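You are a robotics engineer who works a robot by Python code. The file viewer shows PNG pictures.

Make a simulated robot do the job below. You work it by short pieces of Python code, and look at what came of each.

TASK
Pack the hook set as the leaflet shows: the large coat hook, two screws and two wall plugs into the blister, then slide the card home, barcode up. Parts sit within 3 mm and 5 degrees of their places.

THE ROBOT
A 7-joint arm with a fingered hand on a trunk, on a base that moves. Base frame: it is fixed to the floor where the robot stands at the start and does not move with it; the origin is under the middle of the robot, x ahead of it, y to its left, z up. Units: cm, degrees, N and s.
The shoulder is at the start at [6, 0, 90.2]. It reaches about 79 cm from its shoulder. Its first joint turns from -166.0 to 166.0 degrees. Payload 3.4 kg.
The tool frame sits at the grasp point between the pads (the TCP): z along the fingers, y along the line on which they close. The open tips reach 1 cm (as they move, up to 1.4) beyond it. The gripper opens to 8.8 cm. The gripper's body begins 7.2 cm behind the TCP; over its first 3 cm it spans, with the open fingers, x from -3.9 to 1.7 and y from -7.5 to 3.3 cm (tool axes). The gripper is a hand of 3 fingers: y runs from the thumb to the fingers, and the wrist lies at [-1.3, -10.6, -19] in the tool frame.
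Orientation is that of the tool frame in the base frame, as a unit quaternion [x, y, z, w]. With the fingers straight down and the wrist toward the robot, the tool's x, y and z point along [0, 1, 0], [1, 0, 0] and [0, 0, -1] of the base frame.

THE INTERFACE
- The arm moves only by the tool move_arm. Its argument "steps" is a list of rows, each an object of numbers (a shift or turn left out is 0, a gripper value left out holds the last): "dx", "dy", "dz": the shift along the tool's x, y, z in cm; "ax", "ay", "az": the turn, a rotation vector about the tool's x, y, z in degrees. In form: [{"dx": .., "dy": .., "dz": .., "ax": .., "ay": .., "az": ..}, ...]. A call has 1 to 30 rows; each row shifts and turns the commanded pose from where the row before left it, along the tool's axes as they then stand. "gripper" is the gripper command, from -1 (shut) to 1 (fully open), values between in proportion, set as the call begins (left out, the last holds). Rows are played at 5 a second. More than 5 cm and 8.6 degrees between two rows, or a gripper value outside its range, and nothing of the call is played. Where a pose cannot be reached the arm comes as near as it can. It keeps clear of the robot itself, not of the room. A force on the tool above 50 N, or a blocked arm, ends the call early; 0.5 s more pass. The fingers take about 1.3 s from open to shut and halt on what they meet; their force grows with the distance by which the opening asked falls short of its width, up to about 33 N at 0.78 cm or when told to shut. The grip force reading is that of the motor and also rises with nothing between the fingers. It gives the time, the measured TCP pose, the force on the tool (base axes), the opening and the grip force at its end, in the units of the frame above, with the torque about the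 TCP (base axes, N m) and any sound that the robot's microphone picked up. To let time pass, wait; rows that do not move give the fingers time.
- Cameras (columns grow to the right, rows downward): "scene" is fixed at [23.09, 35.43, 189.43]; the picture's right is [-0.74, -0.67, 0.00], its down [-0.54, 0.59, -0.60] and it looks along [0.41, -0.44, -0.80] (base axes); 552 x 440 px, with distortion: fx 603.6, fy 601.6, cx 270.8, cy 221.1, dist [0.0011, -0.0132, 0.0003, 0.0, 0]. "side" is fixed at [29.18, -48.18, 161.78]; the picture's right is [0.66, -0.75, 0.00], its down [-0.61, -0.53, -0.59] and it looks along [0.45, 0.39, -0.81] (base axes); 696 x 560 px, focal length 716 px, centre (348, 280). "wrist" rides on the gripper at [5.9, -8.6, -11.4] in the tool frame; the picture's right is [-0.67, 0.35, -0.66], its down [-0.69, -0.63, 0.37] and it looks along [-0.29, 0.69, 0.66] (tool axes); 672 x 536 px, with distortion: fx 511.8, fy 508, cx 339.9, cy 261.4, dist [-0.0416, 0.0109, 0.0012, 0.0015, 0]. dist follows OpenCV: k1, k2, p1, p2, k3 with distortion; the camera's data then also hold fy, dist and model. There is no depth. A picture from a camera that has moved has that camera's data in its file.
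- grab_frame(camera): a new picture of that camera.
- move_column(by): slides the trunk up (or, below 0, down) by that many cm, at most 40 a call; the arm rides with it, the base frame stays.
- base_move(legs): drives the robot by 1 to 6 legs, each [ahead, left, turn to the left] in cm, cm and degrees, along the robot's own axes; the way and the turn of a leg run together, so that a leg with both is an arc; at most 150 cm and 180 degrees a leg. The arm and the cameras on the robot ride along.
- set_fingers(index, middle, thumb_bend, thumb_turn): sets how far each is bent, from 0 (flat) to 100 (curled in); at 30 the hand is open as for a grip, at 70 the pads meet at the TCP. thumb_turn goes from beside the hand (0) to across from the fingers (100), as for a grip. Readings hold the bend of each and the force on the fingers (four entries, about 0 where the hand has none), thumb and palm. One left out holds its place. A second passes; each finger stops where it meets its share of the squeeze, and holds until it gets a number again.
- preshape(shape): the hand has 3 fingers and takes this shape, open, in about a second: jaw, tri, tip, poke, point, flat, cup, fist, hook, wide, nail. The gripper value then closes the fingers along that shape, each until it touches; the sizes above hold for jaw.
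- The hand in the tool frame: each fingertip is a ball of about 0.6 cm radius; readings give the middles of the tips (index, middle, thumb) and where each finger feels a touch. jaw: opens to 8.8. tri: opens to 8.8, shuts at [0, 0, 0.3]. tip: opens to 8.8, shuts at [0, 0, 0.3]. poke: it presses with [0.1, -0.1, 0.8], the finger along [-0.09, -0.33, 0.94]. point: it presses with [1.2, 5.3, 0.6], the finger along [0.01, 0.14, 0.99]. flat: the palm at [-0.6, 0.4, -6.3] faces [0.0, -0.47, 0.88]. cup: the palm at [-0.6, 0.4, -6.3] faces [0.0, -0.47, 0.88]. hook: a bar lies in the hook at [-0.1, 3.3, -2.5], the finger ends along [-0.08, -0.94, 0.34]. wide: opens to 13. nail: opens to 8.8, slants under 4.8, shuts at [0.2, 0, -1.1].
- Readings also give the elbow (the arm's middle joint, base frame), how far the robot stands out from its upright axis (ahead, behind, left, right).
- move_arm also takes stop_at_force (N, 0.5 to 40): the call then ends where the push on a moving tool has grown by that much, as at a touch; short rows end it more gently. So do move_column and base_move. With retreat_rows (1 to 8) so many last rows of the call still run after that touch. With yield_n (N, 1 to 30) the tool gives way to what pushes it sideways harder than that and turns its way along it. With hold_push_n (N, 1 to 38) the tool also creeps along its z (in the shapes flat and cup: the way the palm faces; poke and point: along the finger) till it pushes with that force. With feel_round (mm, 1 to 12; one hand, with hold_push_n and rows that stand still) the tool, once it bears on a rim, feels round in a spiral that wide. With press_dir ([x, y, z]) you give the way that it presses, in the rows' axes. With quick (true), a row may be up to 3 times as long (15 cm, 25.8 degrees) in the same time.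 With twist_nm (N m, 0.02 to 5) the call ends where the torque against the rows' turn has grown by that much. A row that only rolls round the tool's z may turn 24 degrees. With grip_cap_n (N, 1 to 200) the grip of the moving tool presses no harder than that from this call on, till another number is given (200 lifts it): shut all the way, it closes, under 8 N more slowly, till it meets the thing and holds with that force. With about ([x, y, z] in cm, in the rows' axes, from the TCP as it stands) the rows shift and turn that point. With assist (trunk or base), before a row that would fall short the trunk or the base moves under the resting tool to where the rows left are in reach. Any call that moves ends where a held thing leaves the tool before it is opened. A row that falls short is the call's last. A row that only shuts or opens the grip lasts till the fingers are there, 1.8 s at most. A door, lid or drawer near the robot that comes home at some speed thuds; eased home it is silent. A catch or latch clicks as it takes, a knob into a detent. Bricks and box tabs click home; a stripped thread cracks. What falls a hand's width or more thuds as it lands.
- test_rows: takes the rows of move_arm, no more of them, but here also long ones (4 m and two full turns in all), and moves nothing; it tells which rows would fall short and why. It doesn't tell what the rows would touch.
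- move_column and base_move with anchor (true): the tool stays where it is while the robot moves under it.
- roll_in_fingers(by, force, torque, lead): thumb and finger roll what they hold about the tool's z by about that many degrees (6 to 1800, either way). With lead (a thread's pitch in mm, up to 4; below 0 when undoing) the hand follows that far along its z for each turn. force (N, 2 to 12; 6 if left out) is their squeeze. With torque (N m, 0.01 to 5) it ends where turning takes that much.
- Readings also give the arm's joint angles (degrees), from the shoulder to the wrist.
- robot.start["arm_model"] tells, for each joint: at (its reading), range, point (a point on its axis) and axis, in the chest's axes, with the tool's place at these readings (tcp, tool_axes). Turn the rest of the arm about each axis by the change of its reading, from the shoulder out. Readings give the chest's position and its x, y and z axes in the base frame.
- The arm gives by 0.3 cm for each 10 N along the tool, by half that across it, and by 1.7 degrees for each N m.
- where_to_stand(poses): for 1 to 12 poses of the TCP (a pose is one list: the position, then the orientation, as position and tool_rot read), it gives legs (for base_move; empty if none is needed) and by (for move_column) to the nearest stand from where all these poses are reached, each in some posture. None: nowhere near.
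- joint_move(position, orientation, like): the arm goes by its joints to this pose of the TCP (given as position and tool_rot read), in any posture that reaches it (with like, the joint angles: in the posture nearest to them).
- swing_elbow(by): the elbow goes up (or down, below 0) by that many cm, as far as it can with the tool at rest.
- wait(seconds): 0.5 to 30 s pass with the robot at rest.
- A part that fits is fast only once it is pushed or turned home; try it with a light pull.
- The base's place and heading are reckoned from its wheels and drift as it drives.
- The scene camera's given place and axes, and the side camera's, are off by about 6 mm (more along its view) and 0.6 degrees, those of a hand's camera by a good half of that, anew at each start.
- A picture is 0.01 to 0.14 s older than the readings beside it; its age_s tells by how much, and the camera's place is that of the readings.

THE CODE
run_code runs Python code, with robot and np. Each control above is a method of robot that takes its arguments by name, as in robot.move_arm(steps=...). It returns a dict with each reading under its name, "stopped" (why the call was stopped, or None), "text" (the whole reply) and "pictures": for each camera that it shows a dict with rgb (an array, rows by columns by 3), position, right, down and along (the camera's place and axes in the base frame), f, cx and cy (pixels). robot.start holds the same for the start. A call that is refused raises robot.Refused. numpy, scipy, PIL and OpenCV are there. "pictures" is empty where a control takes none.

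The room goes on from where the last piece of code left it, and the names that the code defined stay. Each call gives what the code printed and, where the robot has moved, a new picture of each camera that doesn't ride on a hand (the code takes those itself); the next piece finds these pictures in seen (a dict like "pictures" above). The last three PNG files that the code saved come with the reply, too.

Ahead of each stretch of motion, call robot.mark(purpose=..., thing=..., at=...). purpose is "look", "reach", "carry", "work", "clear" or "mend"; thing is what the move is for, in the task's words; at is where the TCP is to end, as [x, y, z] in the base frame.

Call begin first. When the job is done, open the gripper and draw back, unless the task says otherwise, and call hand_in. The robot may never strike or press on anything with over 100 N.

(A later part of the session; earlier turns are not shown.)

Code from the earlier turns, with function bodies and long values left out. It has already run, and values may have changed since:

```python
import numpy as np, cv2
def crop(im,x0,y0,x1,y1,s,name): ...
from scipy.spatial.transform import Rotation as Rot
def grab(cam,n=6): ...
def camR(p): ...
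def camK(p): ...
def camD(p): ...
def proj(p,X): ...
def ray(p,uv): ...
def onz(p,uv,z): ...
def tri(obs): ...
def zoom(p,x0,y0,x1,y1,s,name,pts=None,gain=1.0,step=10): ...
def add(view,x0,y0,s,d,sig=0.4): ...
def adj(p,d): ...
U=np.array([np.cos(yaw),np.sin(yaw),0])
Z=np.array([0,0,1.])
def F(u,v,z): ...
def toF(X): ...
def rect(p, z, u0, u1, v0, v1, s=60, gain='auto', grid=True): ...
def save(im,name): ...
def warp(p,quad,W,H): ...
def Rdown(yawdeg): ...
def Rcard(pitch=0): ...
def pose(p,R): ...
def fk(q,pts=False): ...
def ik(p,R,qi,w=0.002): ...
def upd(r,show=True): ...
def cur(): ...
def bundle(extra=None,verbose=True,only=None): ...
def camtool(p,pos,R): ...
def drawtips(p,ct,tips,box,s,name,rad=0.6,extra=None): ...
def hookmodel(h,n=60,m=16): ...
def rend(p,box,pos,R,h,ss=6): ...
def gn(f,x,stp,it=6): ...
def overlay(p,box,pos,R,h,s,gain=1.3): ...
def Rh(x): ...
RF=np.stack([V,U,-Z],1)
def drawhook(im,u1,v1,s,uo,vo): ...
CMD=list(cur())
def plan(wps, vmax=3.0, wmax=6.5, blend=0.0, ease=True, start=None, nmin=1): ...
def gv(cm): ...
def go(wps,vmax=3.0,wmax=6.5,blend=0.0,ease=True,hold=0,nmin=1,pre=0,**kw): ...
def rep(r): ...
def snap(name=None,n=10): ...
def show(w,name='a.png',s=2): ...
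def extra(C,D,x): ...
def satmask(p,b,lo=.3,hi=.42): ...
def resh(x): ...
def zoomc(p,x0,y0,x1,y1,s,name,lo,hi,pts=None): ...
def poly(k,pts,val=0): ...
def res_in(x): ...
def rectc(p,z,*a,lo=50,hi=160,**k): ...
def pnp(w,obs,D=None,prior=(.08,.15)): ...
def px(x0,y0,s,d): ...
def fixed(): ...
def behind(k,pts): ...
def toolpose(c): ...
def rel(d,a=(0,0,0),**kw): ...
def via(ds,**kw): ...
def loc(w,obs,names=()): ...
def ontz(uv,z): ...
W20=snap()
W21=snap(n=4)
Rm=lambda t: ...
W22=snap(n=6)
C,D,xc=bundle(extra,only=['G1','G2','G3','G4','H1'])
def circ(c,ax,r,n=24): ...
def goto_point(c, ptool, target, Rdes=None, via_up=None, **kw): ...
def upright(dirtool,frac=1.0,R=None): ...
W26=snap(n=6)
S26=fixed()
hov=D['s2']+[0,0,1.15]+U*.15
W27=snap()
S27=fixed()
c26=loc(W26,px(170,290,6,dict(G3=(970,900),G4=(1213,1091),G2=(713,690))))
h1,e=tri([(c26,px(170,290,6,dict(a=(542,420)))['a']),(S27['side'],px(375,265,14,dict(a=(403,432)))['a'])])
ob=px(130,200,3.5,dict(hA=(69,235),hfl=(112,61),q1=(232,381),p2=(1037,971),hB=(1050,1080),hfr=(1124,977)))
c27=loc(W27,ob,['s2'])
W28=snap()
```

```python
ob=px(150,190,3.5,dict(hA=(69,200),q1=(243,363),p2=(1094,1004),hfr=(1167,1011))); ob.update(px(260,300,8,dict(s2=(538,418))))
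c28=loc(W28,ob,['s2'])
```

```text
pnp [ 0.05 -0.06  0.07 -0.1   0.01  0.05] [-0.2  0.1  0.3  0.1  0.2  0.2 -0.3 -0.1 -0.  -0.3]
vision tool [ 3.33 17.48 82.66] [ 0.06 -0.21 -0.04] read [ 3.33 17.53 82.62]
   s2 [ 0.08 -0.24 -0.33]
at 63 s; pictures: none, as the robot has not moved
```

```python
r=rel((0,0,0),gripper=-1,grip_cap_n=4)
W29=snap(n=4)
zoom(W29,260,300,380,420,8,'b.png',gain=1.7)
S29=fixed(); zoom(S29['side'],315,205,375,265,14,'c.png',gain=1.6)
```

```text
stopped None t 64.6 pos [77.31 -4.01 82.63] F [ 3.33 17.53 82.63] err [0.   0.   0.01] [0. 0. 0.]
{'wrist_force': [0.0, 0.1, -0.4], 'mean force': [-0.12, -0.06, 0.01], 'torque': [0.01, 0.02, -0.01], 'finger_gap': 0.04, 'grasp_force': 3.1, 'shape': 'tip', 'bend': [70.0, 97.0, 68.0, 100.0], 'finger forces': [2.7, 0.0, 0.1, 0.0, 2.6, 0.0], 'fingertips': [[0.11, 0.37, 0.27], [-0.64, -0.27, -4.33], [0.02, -0.82, 0.14]], 'touch': [[0.02, 0.11, 0.07], None, [-0.07, -0.23, 0.08]], 'joint angles': [6.9, 35.4, 2.8, 75.4, -4.1, 32.3, 3.3], 'elbow': [36.64, -1.73, 109.74], "joints allow a turn about the tool's z of": [70.0, -60.0], 'chest position': [12.77, 0.02, 90.27]}
at 65 s; pictures: scene, side, b.png, c.png
```

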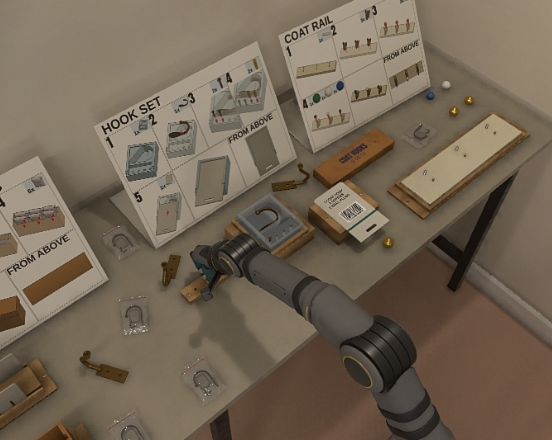

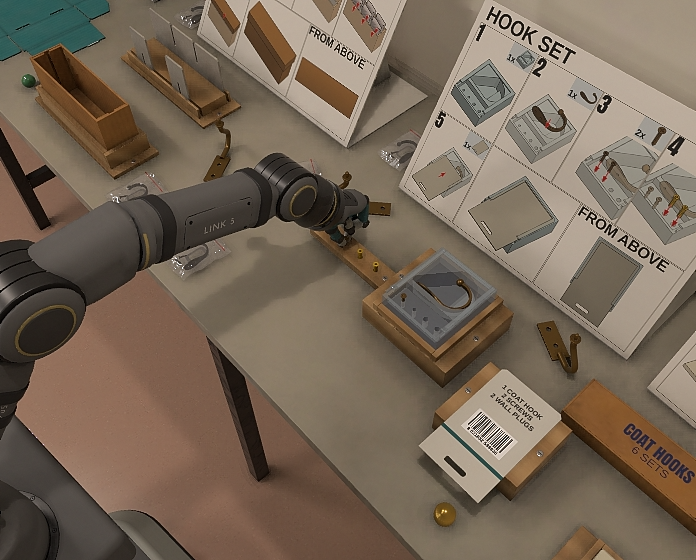

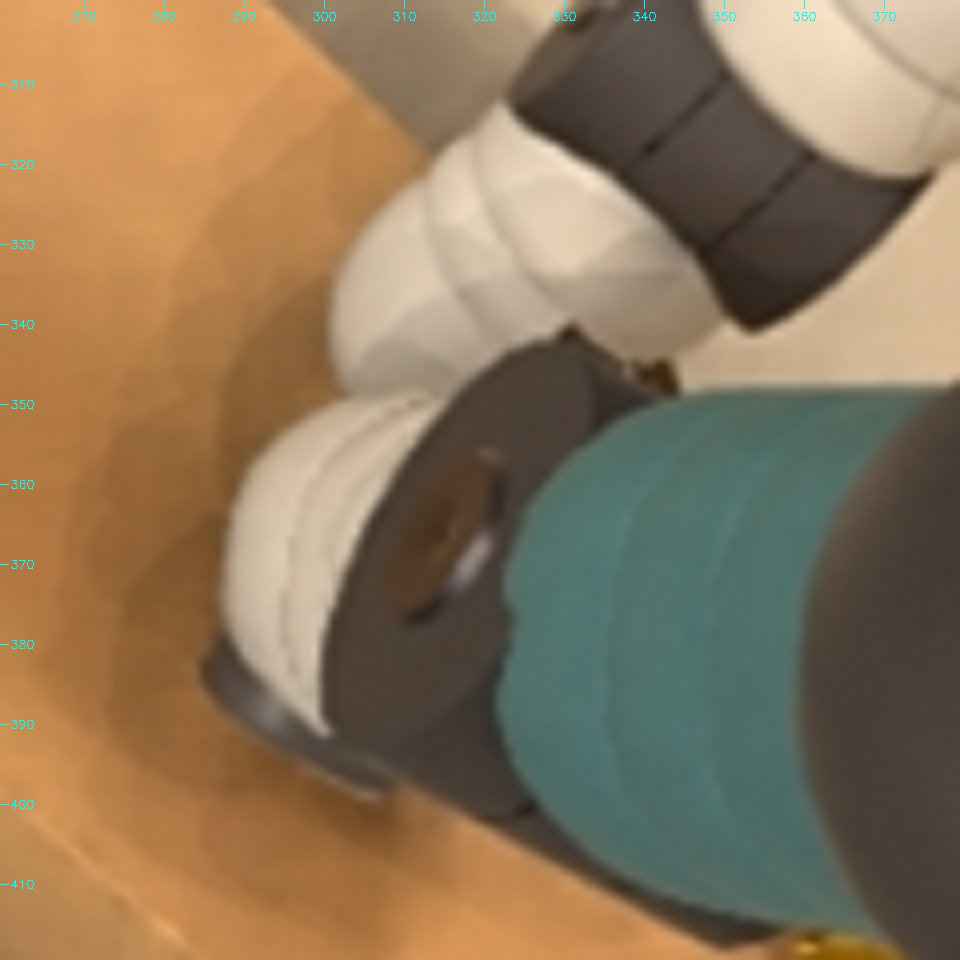

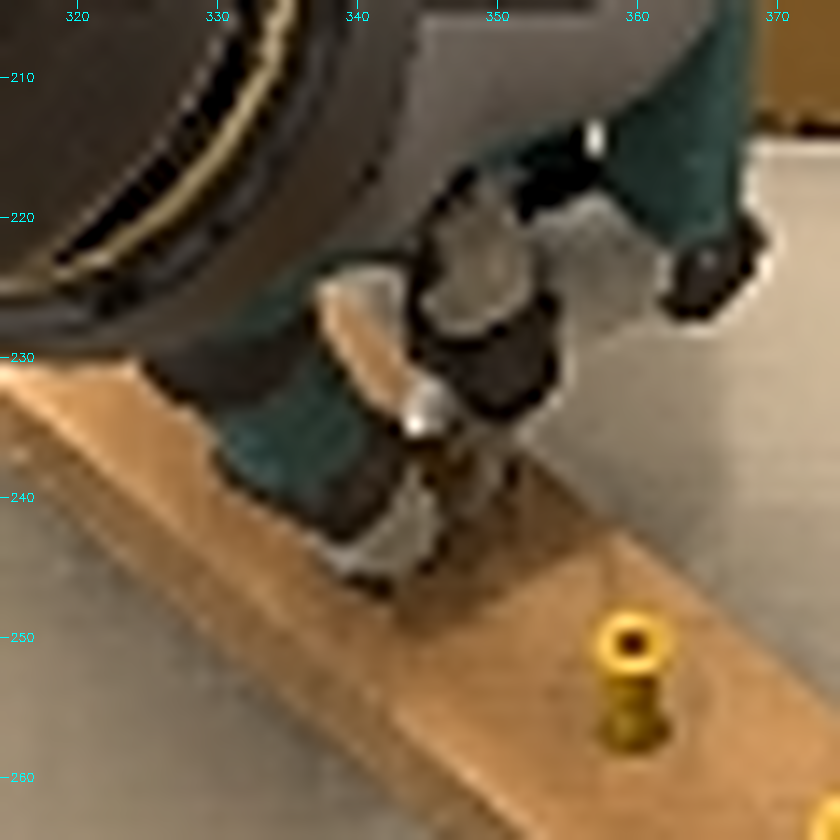

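```python
robot.mark(purpose='carry',thing='second screw',at=[float(a) for a in F(0.2,1,87.4)])
r=rel((0,0,-1.7),vmax=.4)
W30=snap(n=3); zoom(W30,240,300,380,420,7,'c.png',gain=1.7)
if min(r['finger forces'][0],r['finger forces'][4])>1.2:
    CMD[:]=cur(); p0,_=cur()
    hov=F(0.3,.9,89.1)
    r=go([(p0+[0,-.5,3],RF),(F(2.2,11,90.7),RF),(F(.6,3,90.7),RF),(hov,RF)],vmax=1.8,blend=1.5,hold=2)
    W31=snap(n=6); S31=fixed()
    zoom(W31,30,160,430,536,3.5,'a.png',gain=1.7)
    zoom(S31['side'],385,265,455,335,14,'b.png',gain=1.6)
    zoom(W31,240,320,360,420,9,'c.png',gain=1.7)
```

```text
stopped None t 66.2 pos [77.26 -3.97 84.33] F [ 3.28 17.57 84.33] err [-0.05  0.03  0.  ] [0. 0. 0.]
{'wrist_force': [-0.1, 0.5, -0.6], 'torque': [-0.02, 0.01, 0.0], 'finger_gap': 0.05, 'grasp_force': 2.4, 'shape': 'tip', 'bend': [70.0, 97.0, 68.0, 100.0], 'finger forces': [2.3, 0.0, 0.0, 0.0, 2.4, 0.0], 'fingertips': [[0.25, 0.42, 0.37], [-0.72, -0.37, -4.59], [0.02, -0.82, 0.14]], 'touch': [[-0.07, 0.06, 0.09], None, [-0.11, -0.31, 0.09]], 'joint angles': [6.9, 34.3, 2.9, 73.8, -3.9, 35.0, 3.1], 'elbow': [36.27, -1.95, 110.03], "joints allow a turn about the tool's z of": [70.0, -60.0], 'chest position': [12.76, 0.02, 90.27]}
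stopped None t 69.5 pos [ 72.6  -20.23  89.05] F [ 0.31  0.91 89.05] err [ 0.01  0.01 -0.05] [-0.16  0.01  0.06]
{'wrist_force': [0.6, -0.3, -1.5], 'mean force': [0.02, -0.06, -0.06], 'torque': [0.0, 0.04, 0.02], 'finger_gap': 0.0, 'grasp_force': 4.4, 'shape': 'tip', 'bend': [71.0, 98.0, 69.0, 100.0], 'finger forces': [0.0, 0.1, 0.1, 0.1, 0.0, 0.1], 'fingertips': [[0.21, 0.2, 0.29], [-0.73, -0.33, -4.55], [-0.03, -0.69, 0.19]], 'joint angles': [30.8, 32.0, 8.6, 68.8, 9.6, 44.5, -24.1], 'elbow': [33.32, -8.11, 110.66], "joints allow a turn about the tool's z of": [80.0, -40.0], 'chest position': [12.76, -0.0, 90.27]}
at 69 s; pictures: scene, side, a.png, b.png, c.png
```

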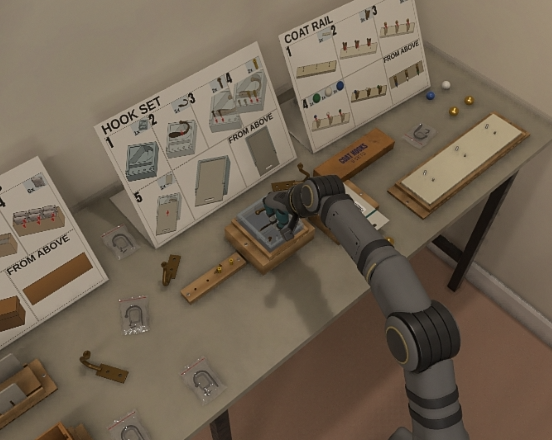

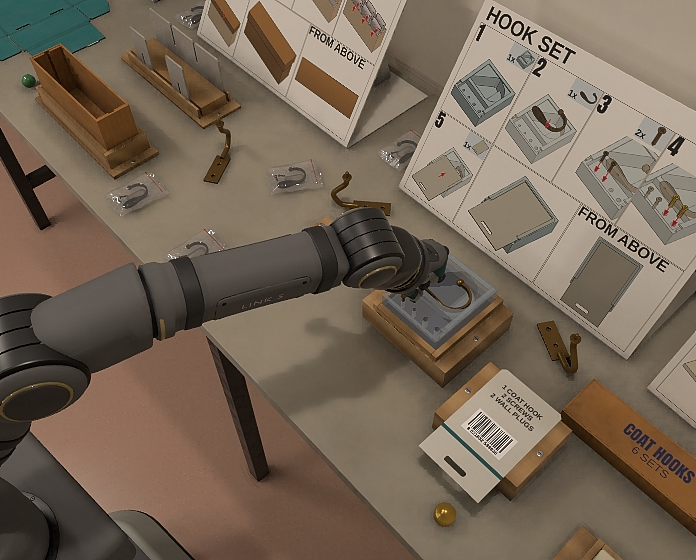

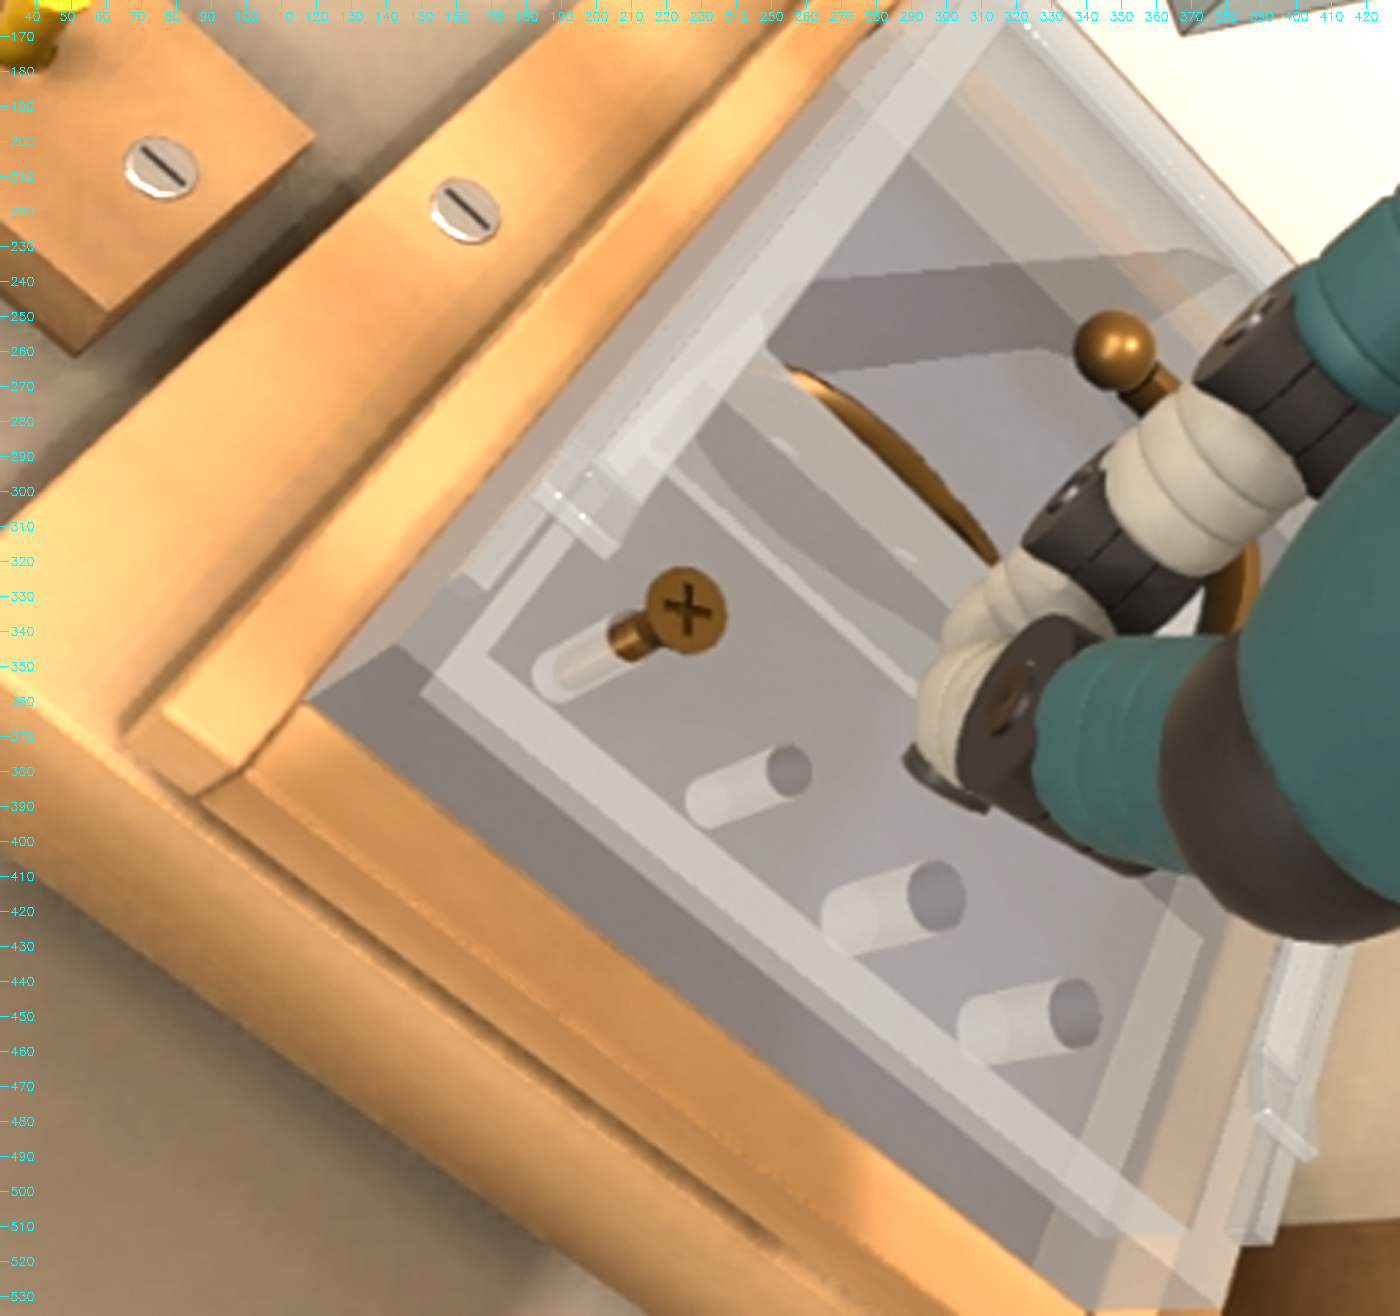

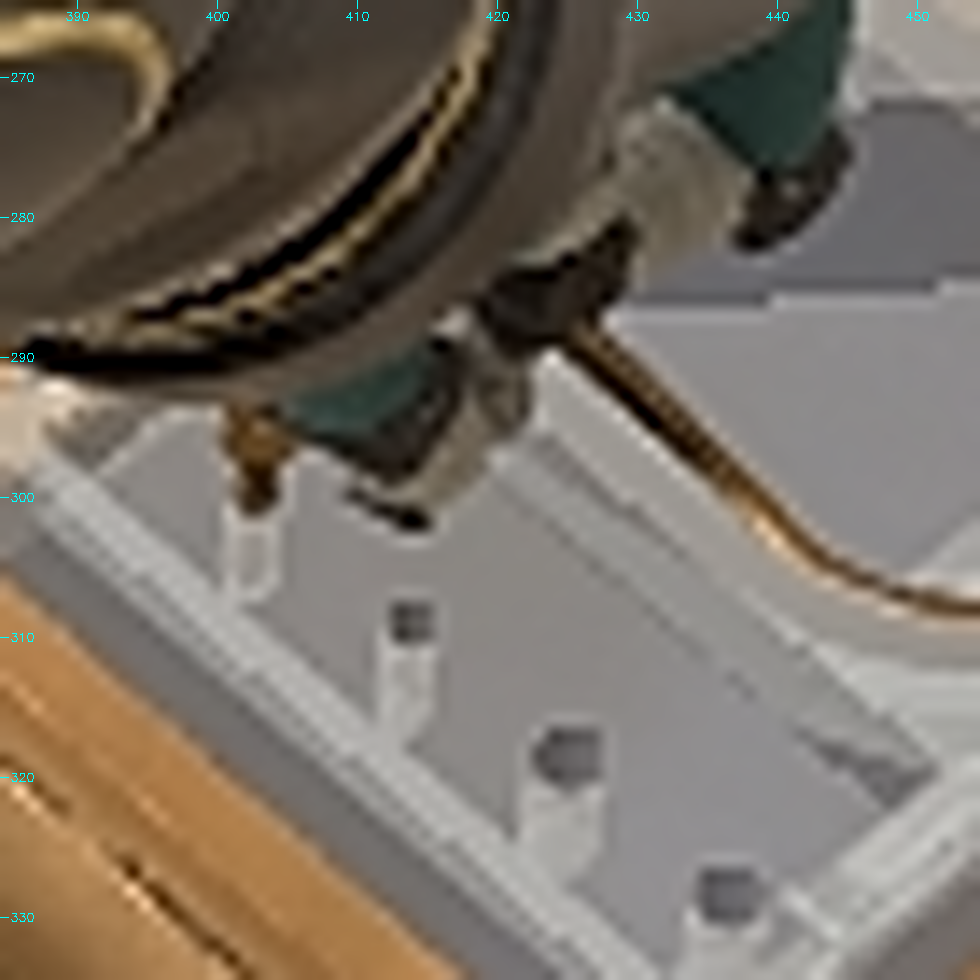

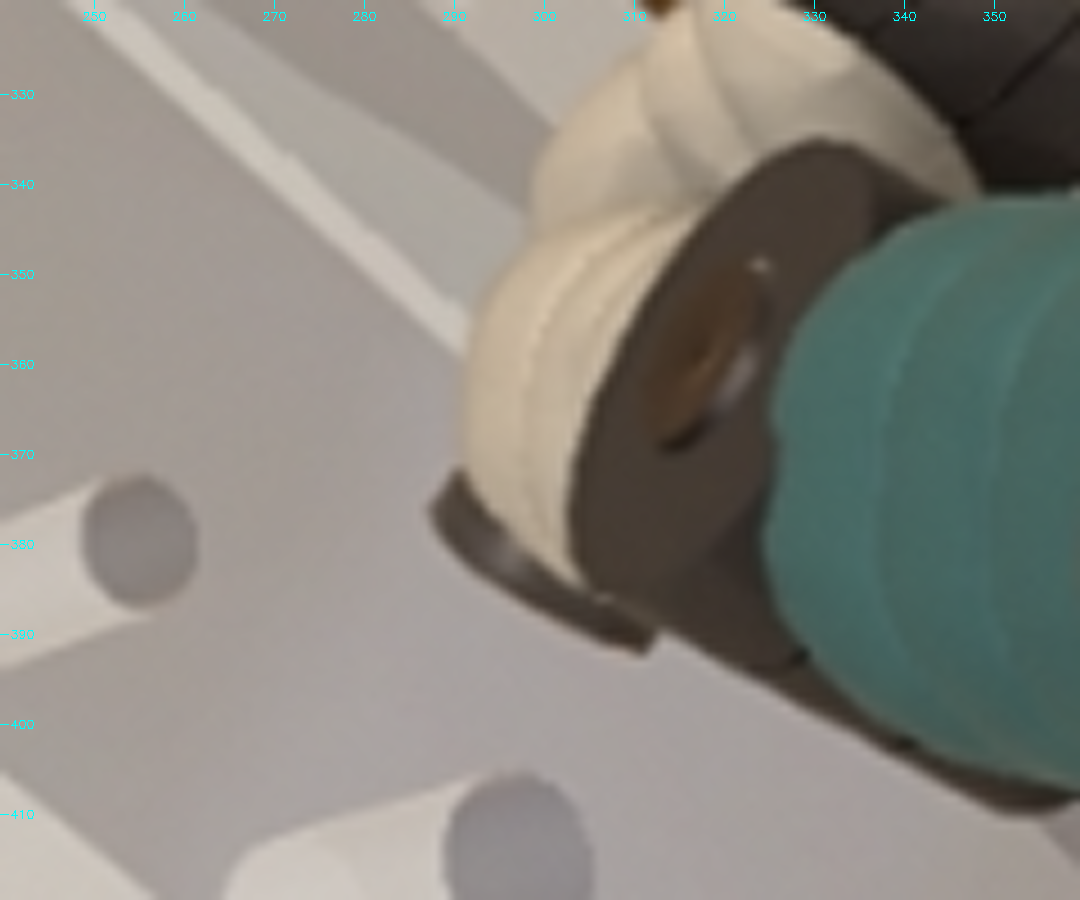

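```python
show(W31,'a.png')
zoom(S31['scene'],150,160,400,360,5,'b.png',gain=1.6)
zoom(S31['side'],280,150,600,420,4,'c.png',gain=1.4)
print(r['text'])
```

```text
clock: 69.5
position: [72.6, -20.23, 89.05]
tool_rot: [0.742, 0.67, -0.001, 0.001]
wrist_force: [0.6, -0.3, -1.5]
mean force: [0.02, -0.06, -0.06]
torque: [0.0, 0.04, 0.02]
finger_gap: 0.0
grasp_force: 4.4
shape: tip
bend: [71.0, 98.0, 69.0, 100.0]
finger forces: [0.0, 0.1, 0.1, 0.1, 0.0, 0.1]
fingertips: [[0.21, 0.2, 0.29], [-0.73, -0.33, -4.55], [-0.03, -0.69, 0.19]]
joint angles: [30.8, 32.0, 8.6, 68.8, 9.6, 44.5, -24.1]
elbow: [33.32, -8.11, 110.66]
joints allow a turn about the tool's z of: [80.0, -40.0]
trunk travel left (down, up): [-37.5, 21.5]
robot x, y, heading: [12.88, 0.16, -0.2]
stands out: [63.4, 25.9, 24.1, 25.7]
chest position: [12.76, -0.0, 90.27]
chest axes: [[1.0, -0.0012, 0.0001], [0.0012, 1.0, -0.0001], [-0.0001, 0.0001, 1.0]]
at 69 s; pictures: a.png, b.png, c.png
```

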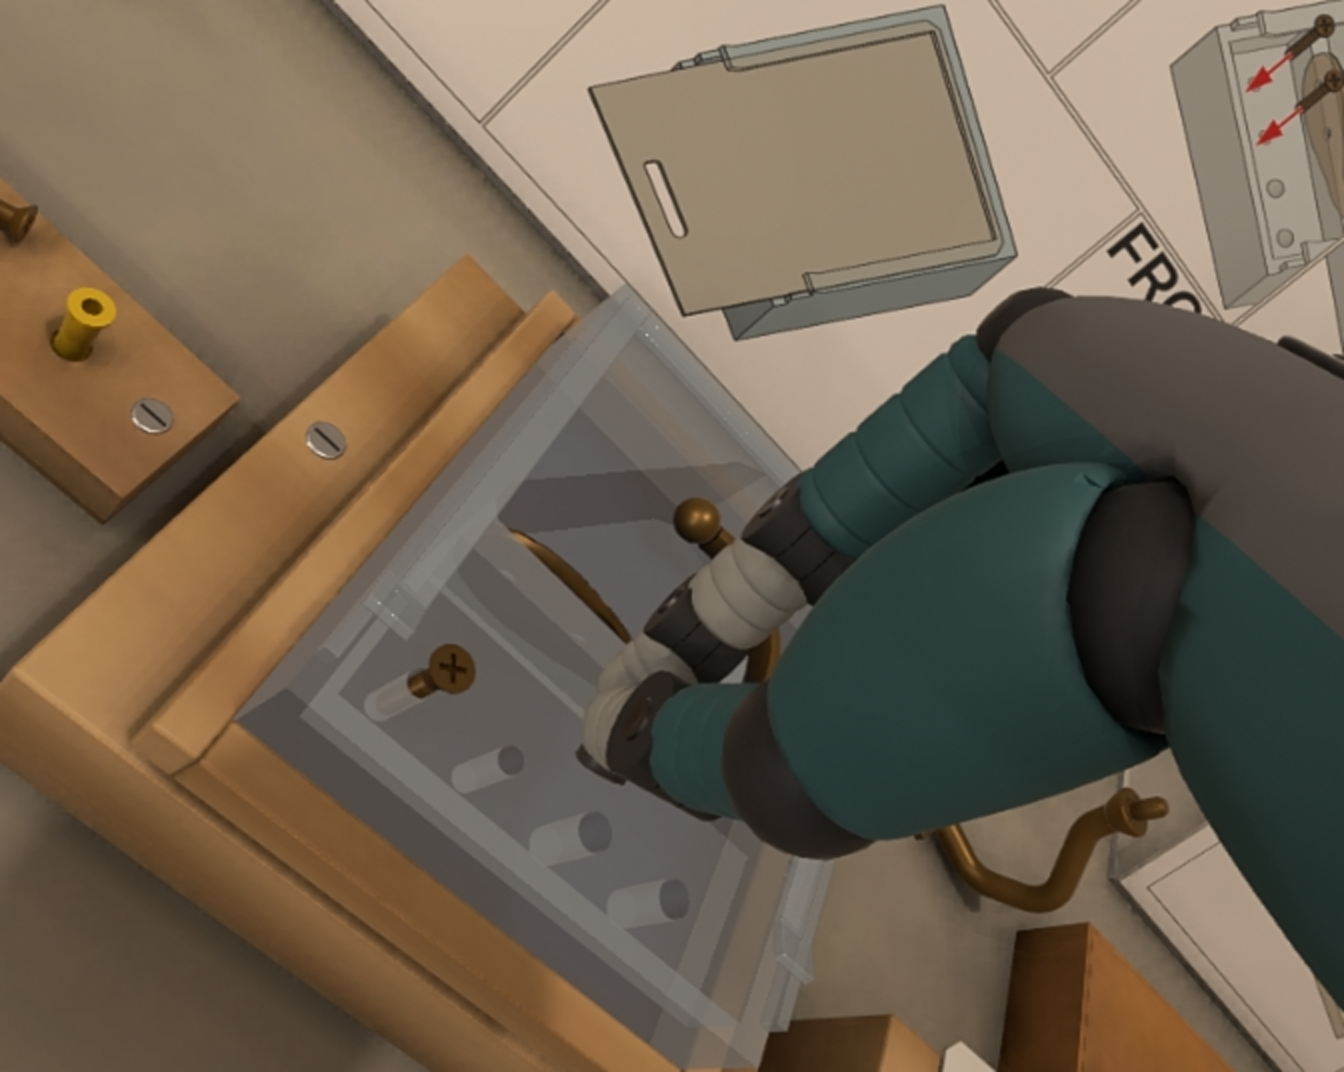

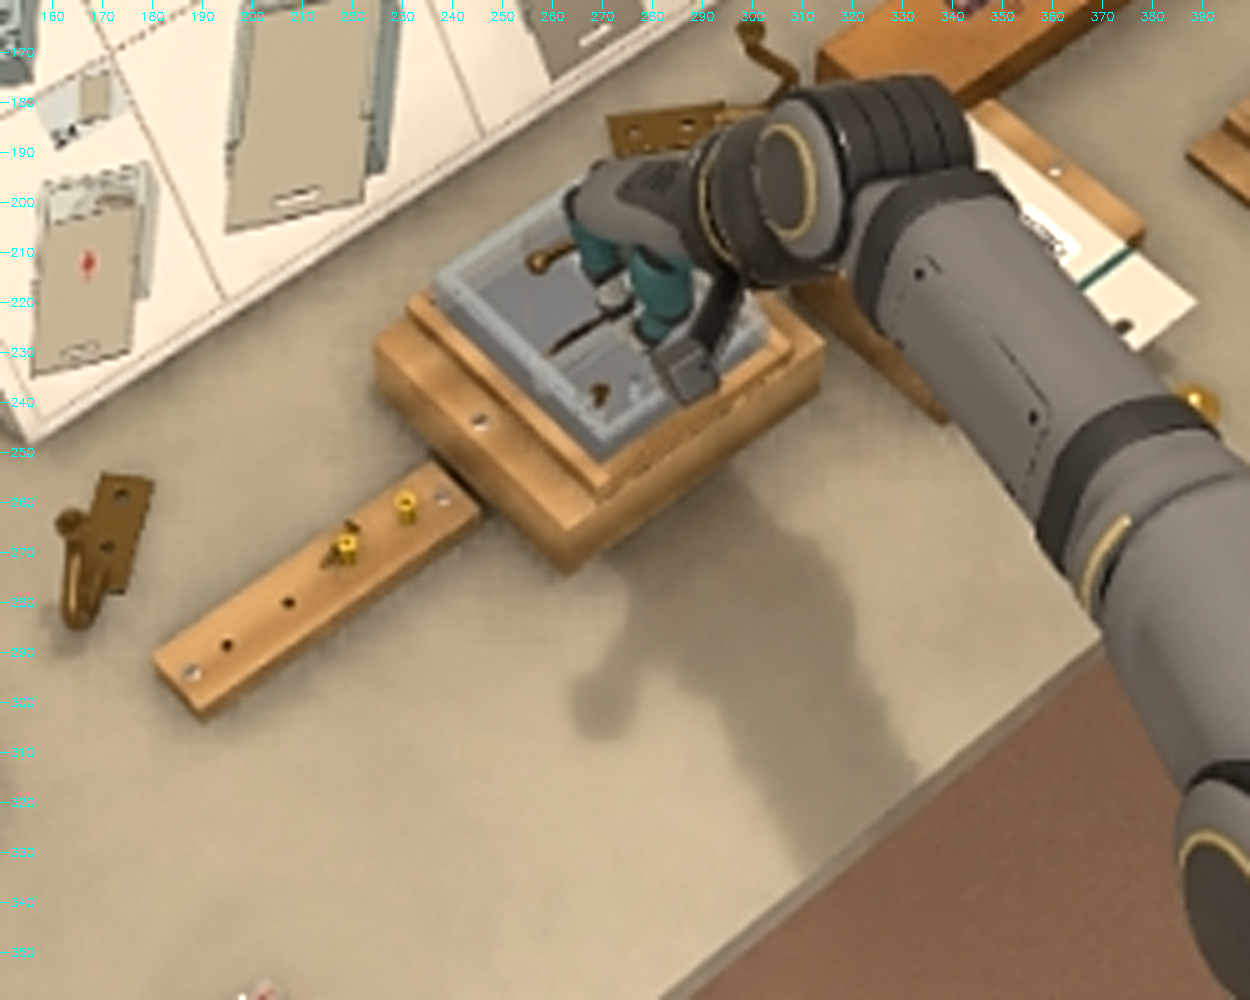

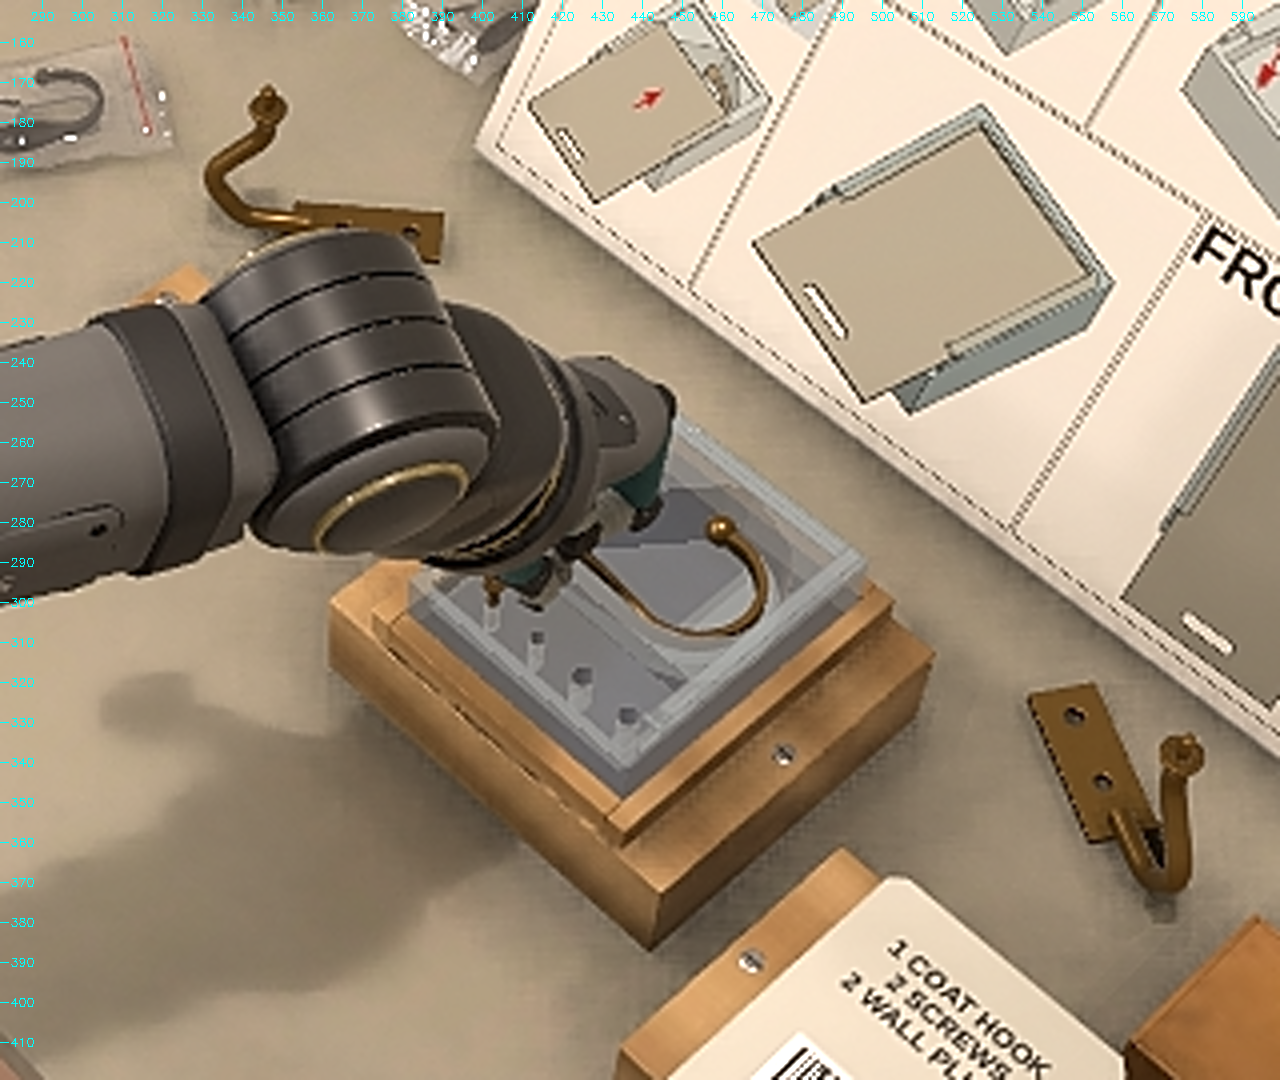

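```python
zoom(W31,0,70,130,230,7,'a.png',gain=1.7)
zoom(S31['scene'],200,248,245,288,22,'b.png',gain=1.6)
def tile(ws,box,s,gain=1.7):
    x0,y0,x1,y1=box
    return np.hstack([np.clip(cv2.resize(w['f32'][y0:y1,x0:x1],None,fx=s,fy=s,interpolation=cv2.INTER_CUBIC)*gain,0,255).astype(np.uint8) for w in ws])
save(np.vstack([tile([W20,W21,W22],(260,300,370,410),5),tile([W28,W29,W30],(260,300,370,410),5)]),'c.png')
```

```text
at 69 s; pictures: a.png, b.png, c.png
```

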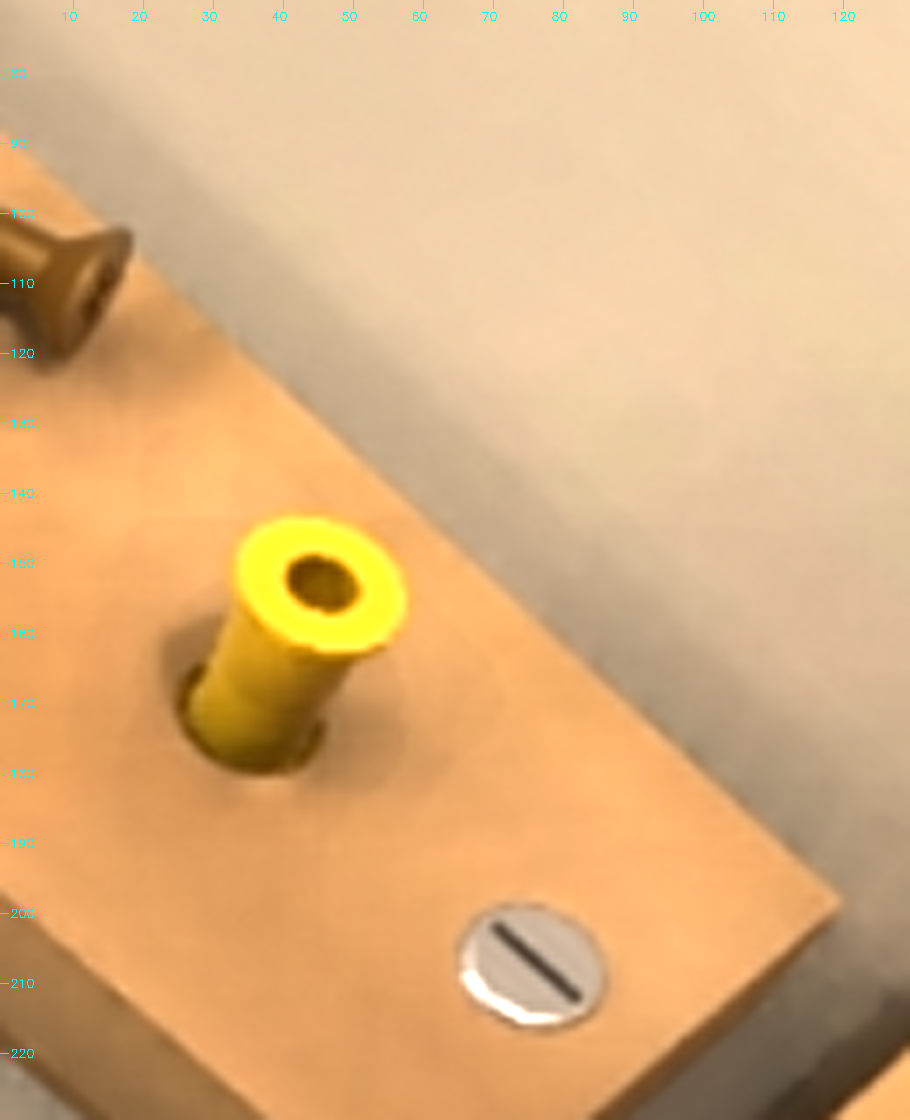

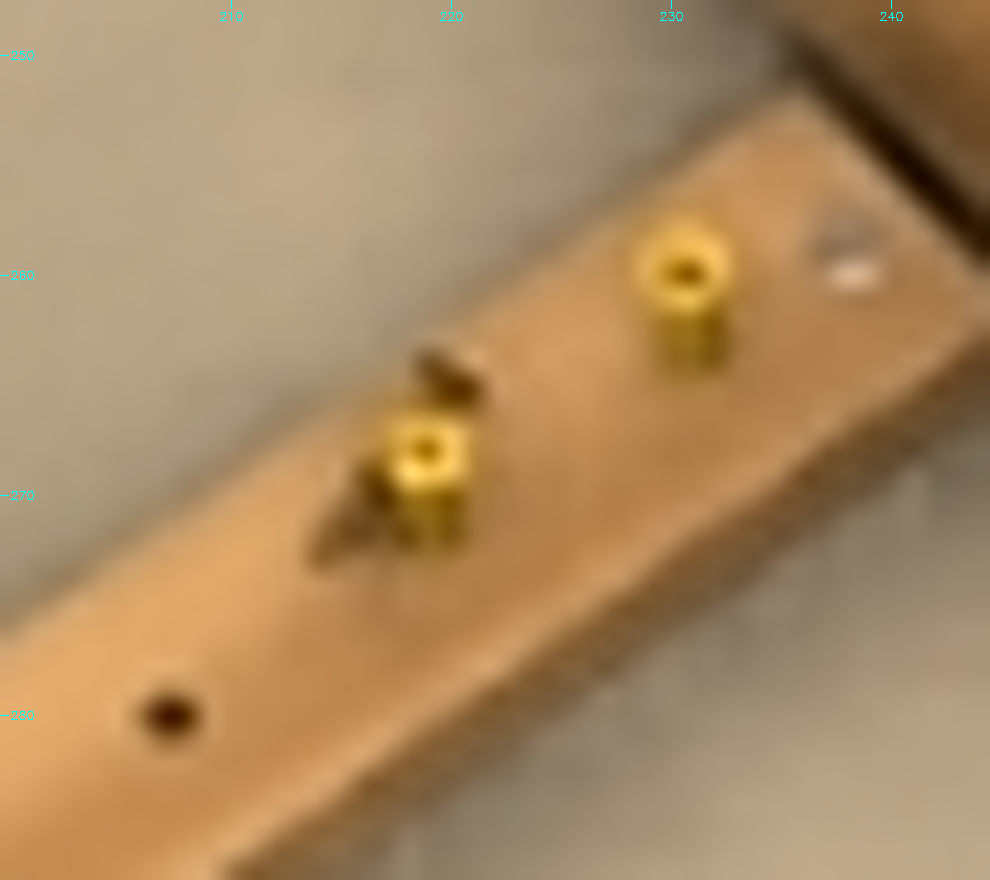

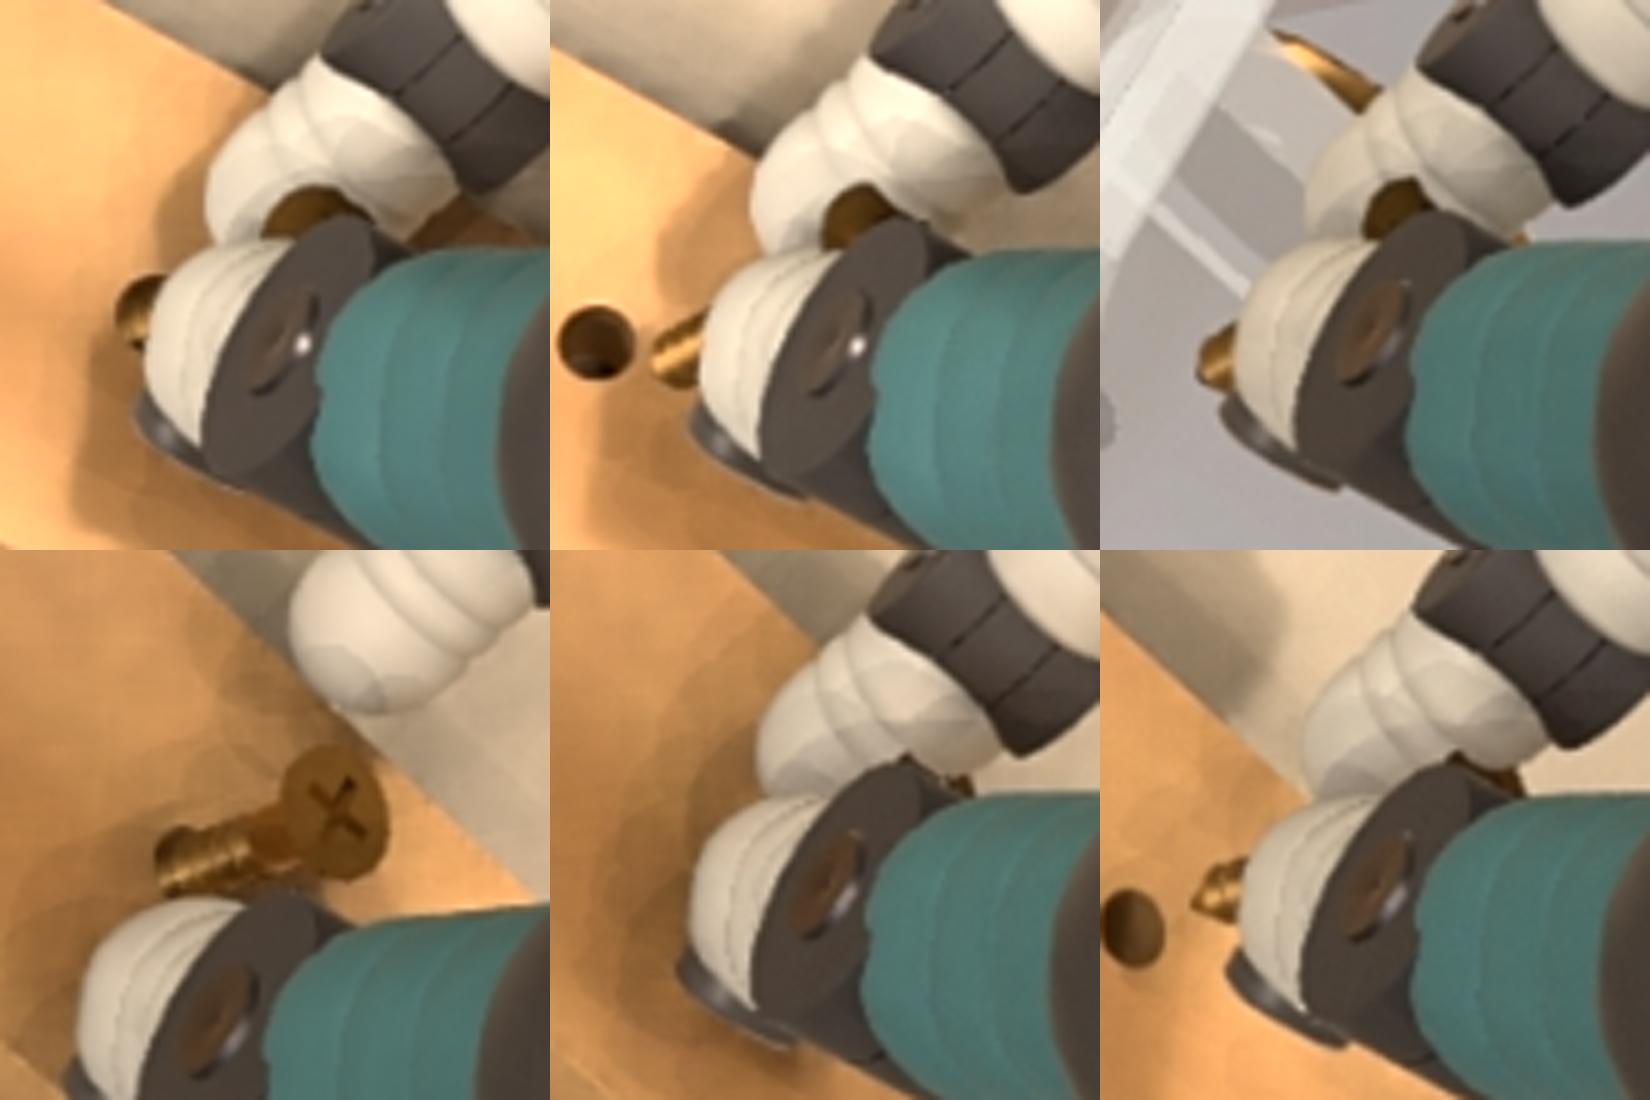

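```python
c31=loc(W31,px(30,160,3.5,dict(hB=(163,165),bL=(467,208),hfr=(316,133),hnr=(106,312),G2=(790,769),G3=(936,895),G4=(1076,1013))))
S31['scene'].update({a:C['scene'][a] for a in('position','right','down','along')})
hh,e=tri([(c31,px(0,70,7,dict(a=(95,297)))['a']),(S31['scene'],px(200,248,22,dict(a=(452,378)))['a'])]); print(toF(hh).round(2),e)
print(toF(onz(c31,px(0,70,7,dict(a=(95,297)))['a'],81.63+.38)).round(2),toF(onz(c31,px(0,70,7,dict(a=(0,237)))['a'],81.63+.33)).round(2))
print(toF(onz(S31['scene'],px(200,248,22,dict(a=(315,562)))['a'],81.63+.17)).round(2))
print([toF(D[k]).round(2) for k in('p1','p2','hfr','hnr')])
print('screw1',toF(tri([(c31,px(30,160,3.5,dict(a=(687,610)))['a']),(S27['side'],px(375,265,14,dict(a=(403,432)))['a'])])[0]).round(2))
```

```text
pnp [-0.07 -0.01  0.04  0.04  0.02  0.02] [-0.2  0.2 -0.2 -0.   0.1  0.4  0.3 -1.  -0.2 -0.   0.2 -0.  -0.   0. ]
vision tool [ 0.33  0.85 89.11] [ 0.1  -0.27  0.01] read [ 0.31  0.91 89.05]
[ 4.17 13.25 81.91] [array([ 0.8, -0.5]), array([0.1, 0.1])]
[ 4.06 13.21 82.01] [ 3.98 13.72 81.96]
[ 3.48 15.49 81.8 ]
[array([ 3.06, 14.35, 82.98]), array([ 3.06, 11.15, 82.97]), array([ 4.74,  8.45, 81.56]), array([ 1.32,  8.49, 81.64])]
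screw1 [-3.000e-02  2.950e+00  8.685e+01]
at 69 s; pictures: none, as the robot has not moved
```

```python
def Ryaw(th): return Rot.from_rotvec([0,0,np.radians(th)]).as_matrix()@RF
Rn=Ryaw(18)
robot.mark(purpose='mend',thing='second screw',at=[float(a) for a in F(4.0,13.65,81.6)])
CMD[:]=cur()
r=go([(F(1.3,3.5,90),Ryaw(4)),(F(3.6,11.5,88),Rn),(F(4.05,13.5,85.5),Rn)],vmax=2,blend=1.3)
r=upd(robot.preshape(shape='nail'),show=False); CMD[:]=cur(); rep(r)
r=rel((0,0,1.5),vmax=.4,gripper=gv(1.5),hold=2)
W32=snap(); S32=fixed(); show(W32)
zoom(W32,200,260,440,440,5,'b.png',gain=1.7)
zoom(S32['side'],325,205,405,285,12,'c.png',gain=1.6)
```

```text
stopped None t 71.7 pos [77.7  -8.2  85.56] F [ 4.15 13.4  85.56] err [ 0.09 -0.11  0.06] [ 0.23  0.11 -0.33]
{'wrist_force': [0.5, 0.7, -0.3], 'torque': [-0.03, 0.01, 0.01], 'finger_gap': 0.0, 'grasp_force': 4.4, 'shape': 'tip', 'bend': [71.0, 98.0, 69.0, 100.0], 'finger forces': [0.1, 0.0, 0.1, 0.0, 0.1, 0.0], 'fingertips': [[0.21, 0.2, 0.29], [-0.73, -0.33, -4.55], [-0.03, -0.69, 0.19]], 'joint angles': [22.1, 39.9, 14.5, 63.8, 8.8, 43.7, -30.1], 'elbow': [37.22, -6.35, 108.15], "joints allow a turn about the tool's z of": [90.0, -30.0], 'chest position': [12.77, 0.01, 90.27]}
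stopped None t 72.6 pos [77.71 -8.19 85.53] F [ 4.16 13.41 85.53] err [0. 0. 0.] [0. 0. 0.]
{'wrist_force': [-0.2, -0.1, 0.5], 'torque': [0.04, 0.03, 0.0], 'finger_gap': 7.68, 'grasp_force': 0.1, 'shape': 'nail', 'bend': [33.0, 94.0, 35.0, 98.0], 'finger forces': [0.0, 0.0, 0.0, 0.1, 0.0, 0.0], 'fingertips': [[-0.03, 4.67, 0.19], [-0.78, -0.39, -3.99], [-0.04, -4.75, 0.15]], 'joint angles': [22.0, 39.9, 14.5, 63.8, 8.8, 43.6, -30.1], 'elbow': [37.22, -6.35, 108.15], 'chest position': [12.77, 0.01, 90.27]}
stopped None t 74.8 pos [77.68 -8.16 84.17] F [ 4.12 13.44 84.17] err [-0.03  0.02  0.14] [0. 0. 0.]
{'wrist_force': [-0.1, -0.5, -0.2], 'mean force': [-0.15, -0.11, -0.13], 'torque': [-0.02, 0.01, 0.0], 'finger_gap': 1.59, 'grasp_force': 0.1, 'shape': 'nail', 'bend': [73.0, 94.0, 50.0, 100.0], 'finger forces': [0.0, 0.0, 0.0, 0.0, 0.1, 0.0], 'fingertips': [[0.21, 1.18, -1.13], [-0.74, -0.39, -4.05], [0.19, -1.49, -1.15]], 'joint angles': [22.3, 40.3, 14.7, 65.7, 9.0, 41.4, -30.8], 'elbow': [37.1, -6.52, 107.7], "joints allow a turn about the tool's z of": [90.0, -30.0], 'chest position': [12.77, 0.01, 90.27]}
at 75 s; pictures: scene, side, a.png, b.png, c.png
```

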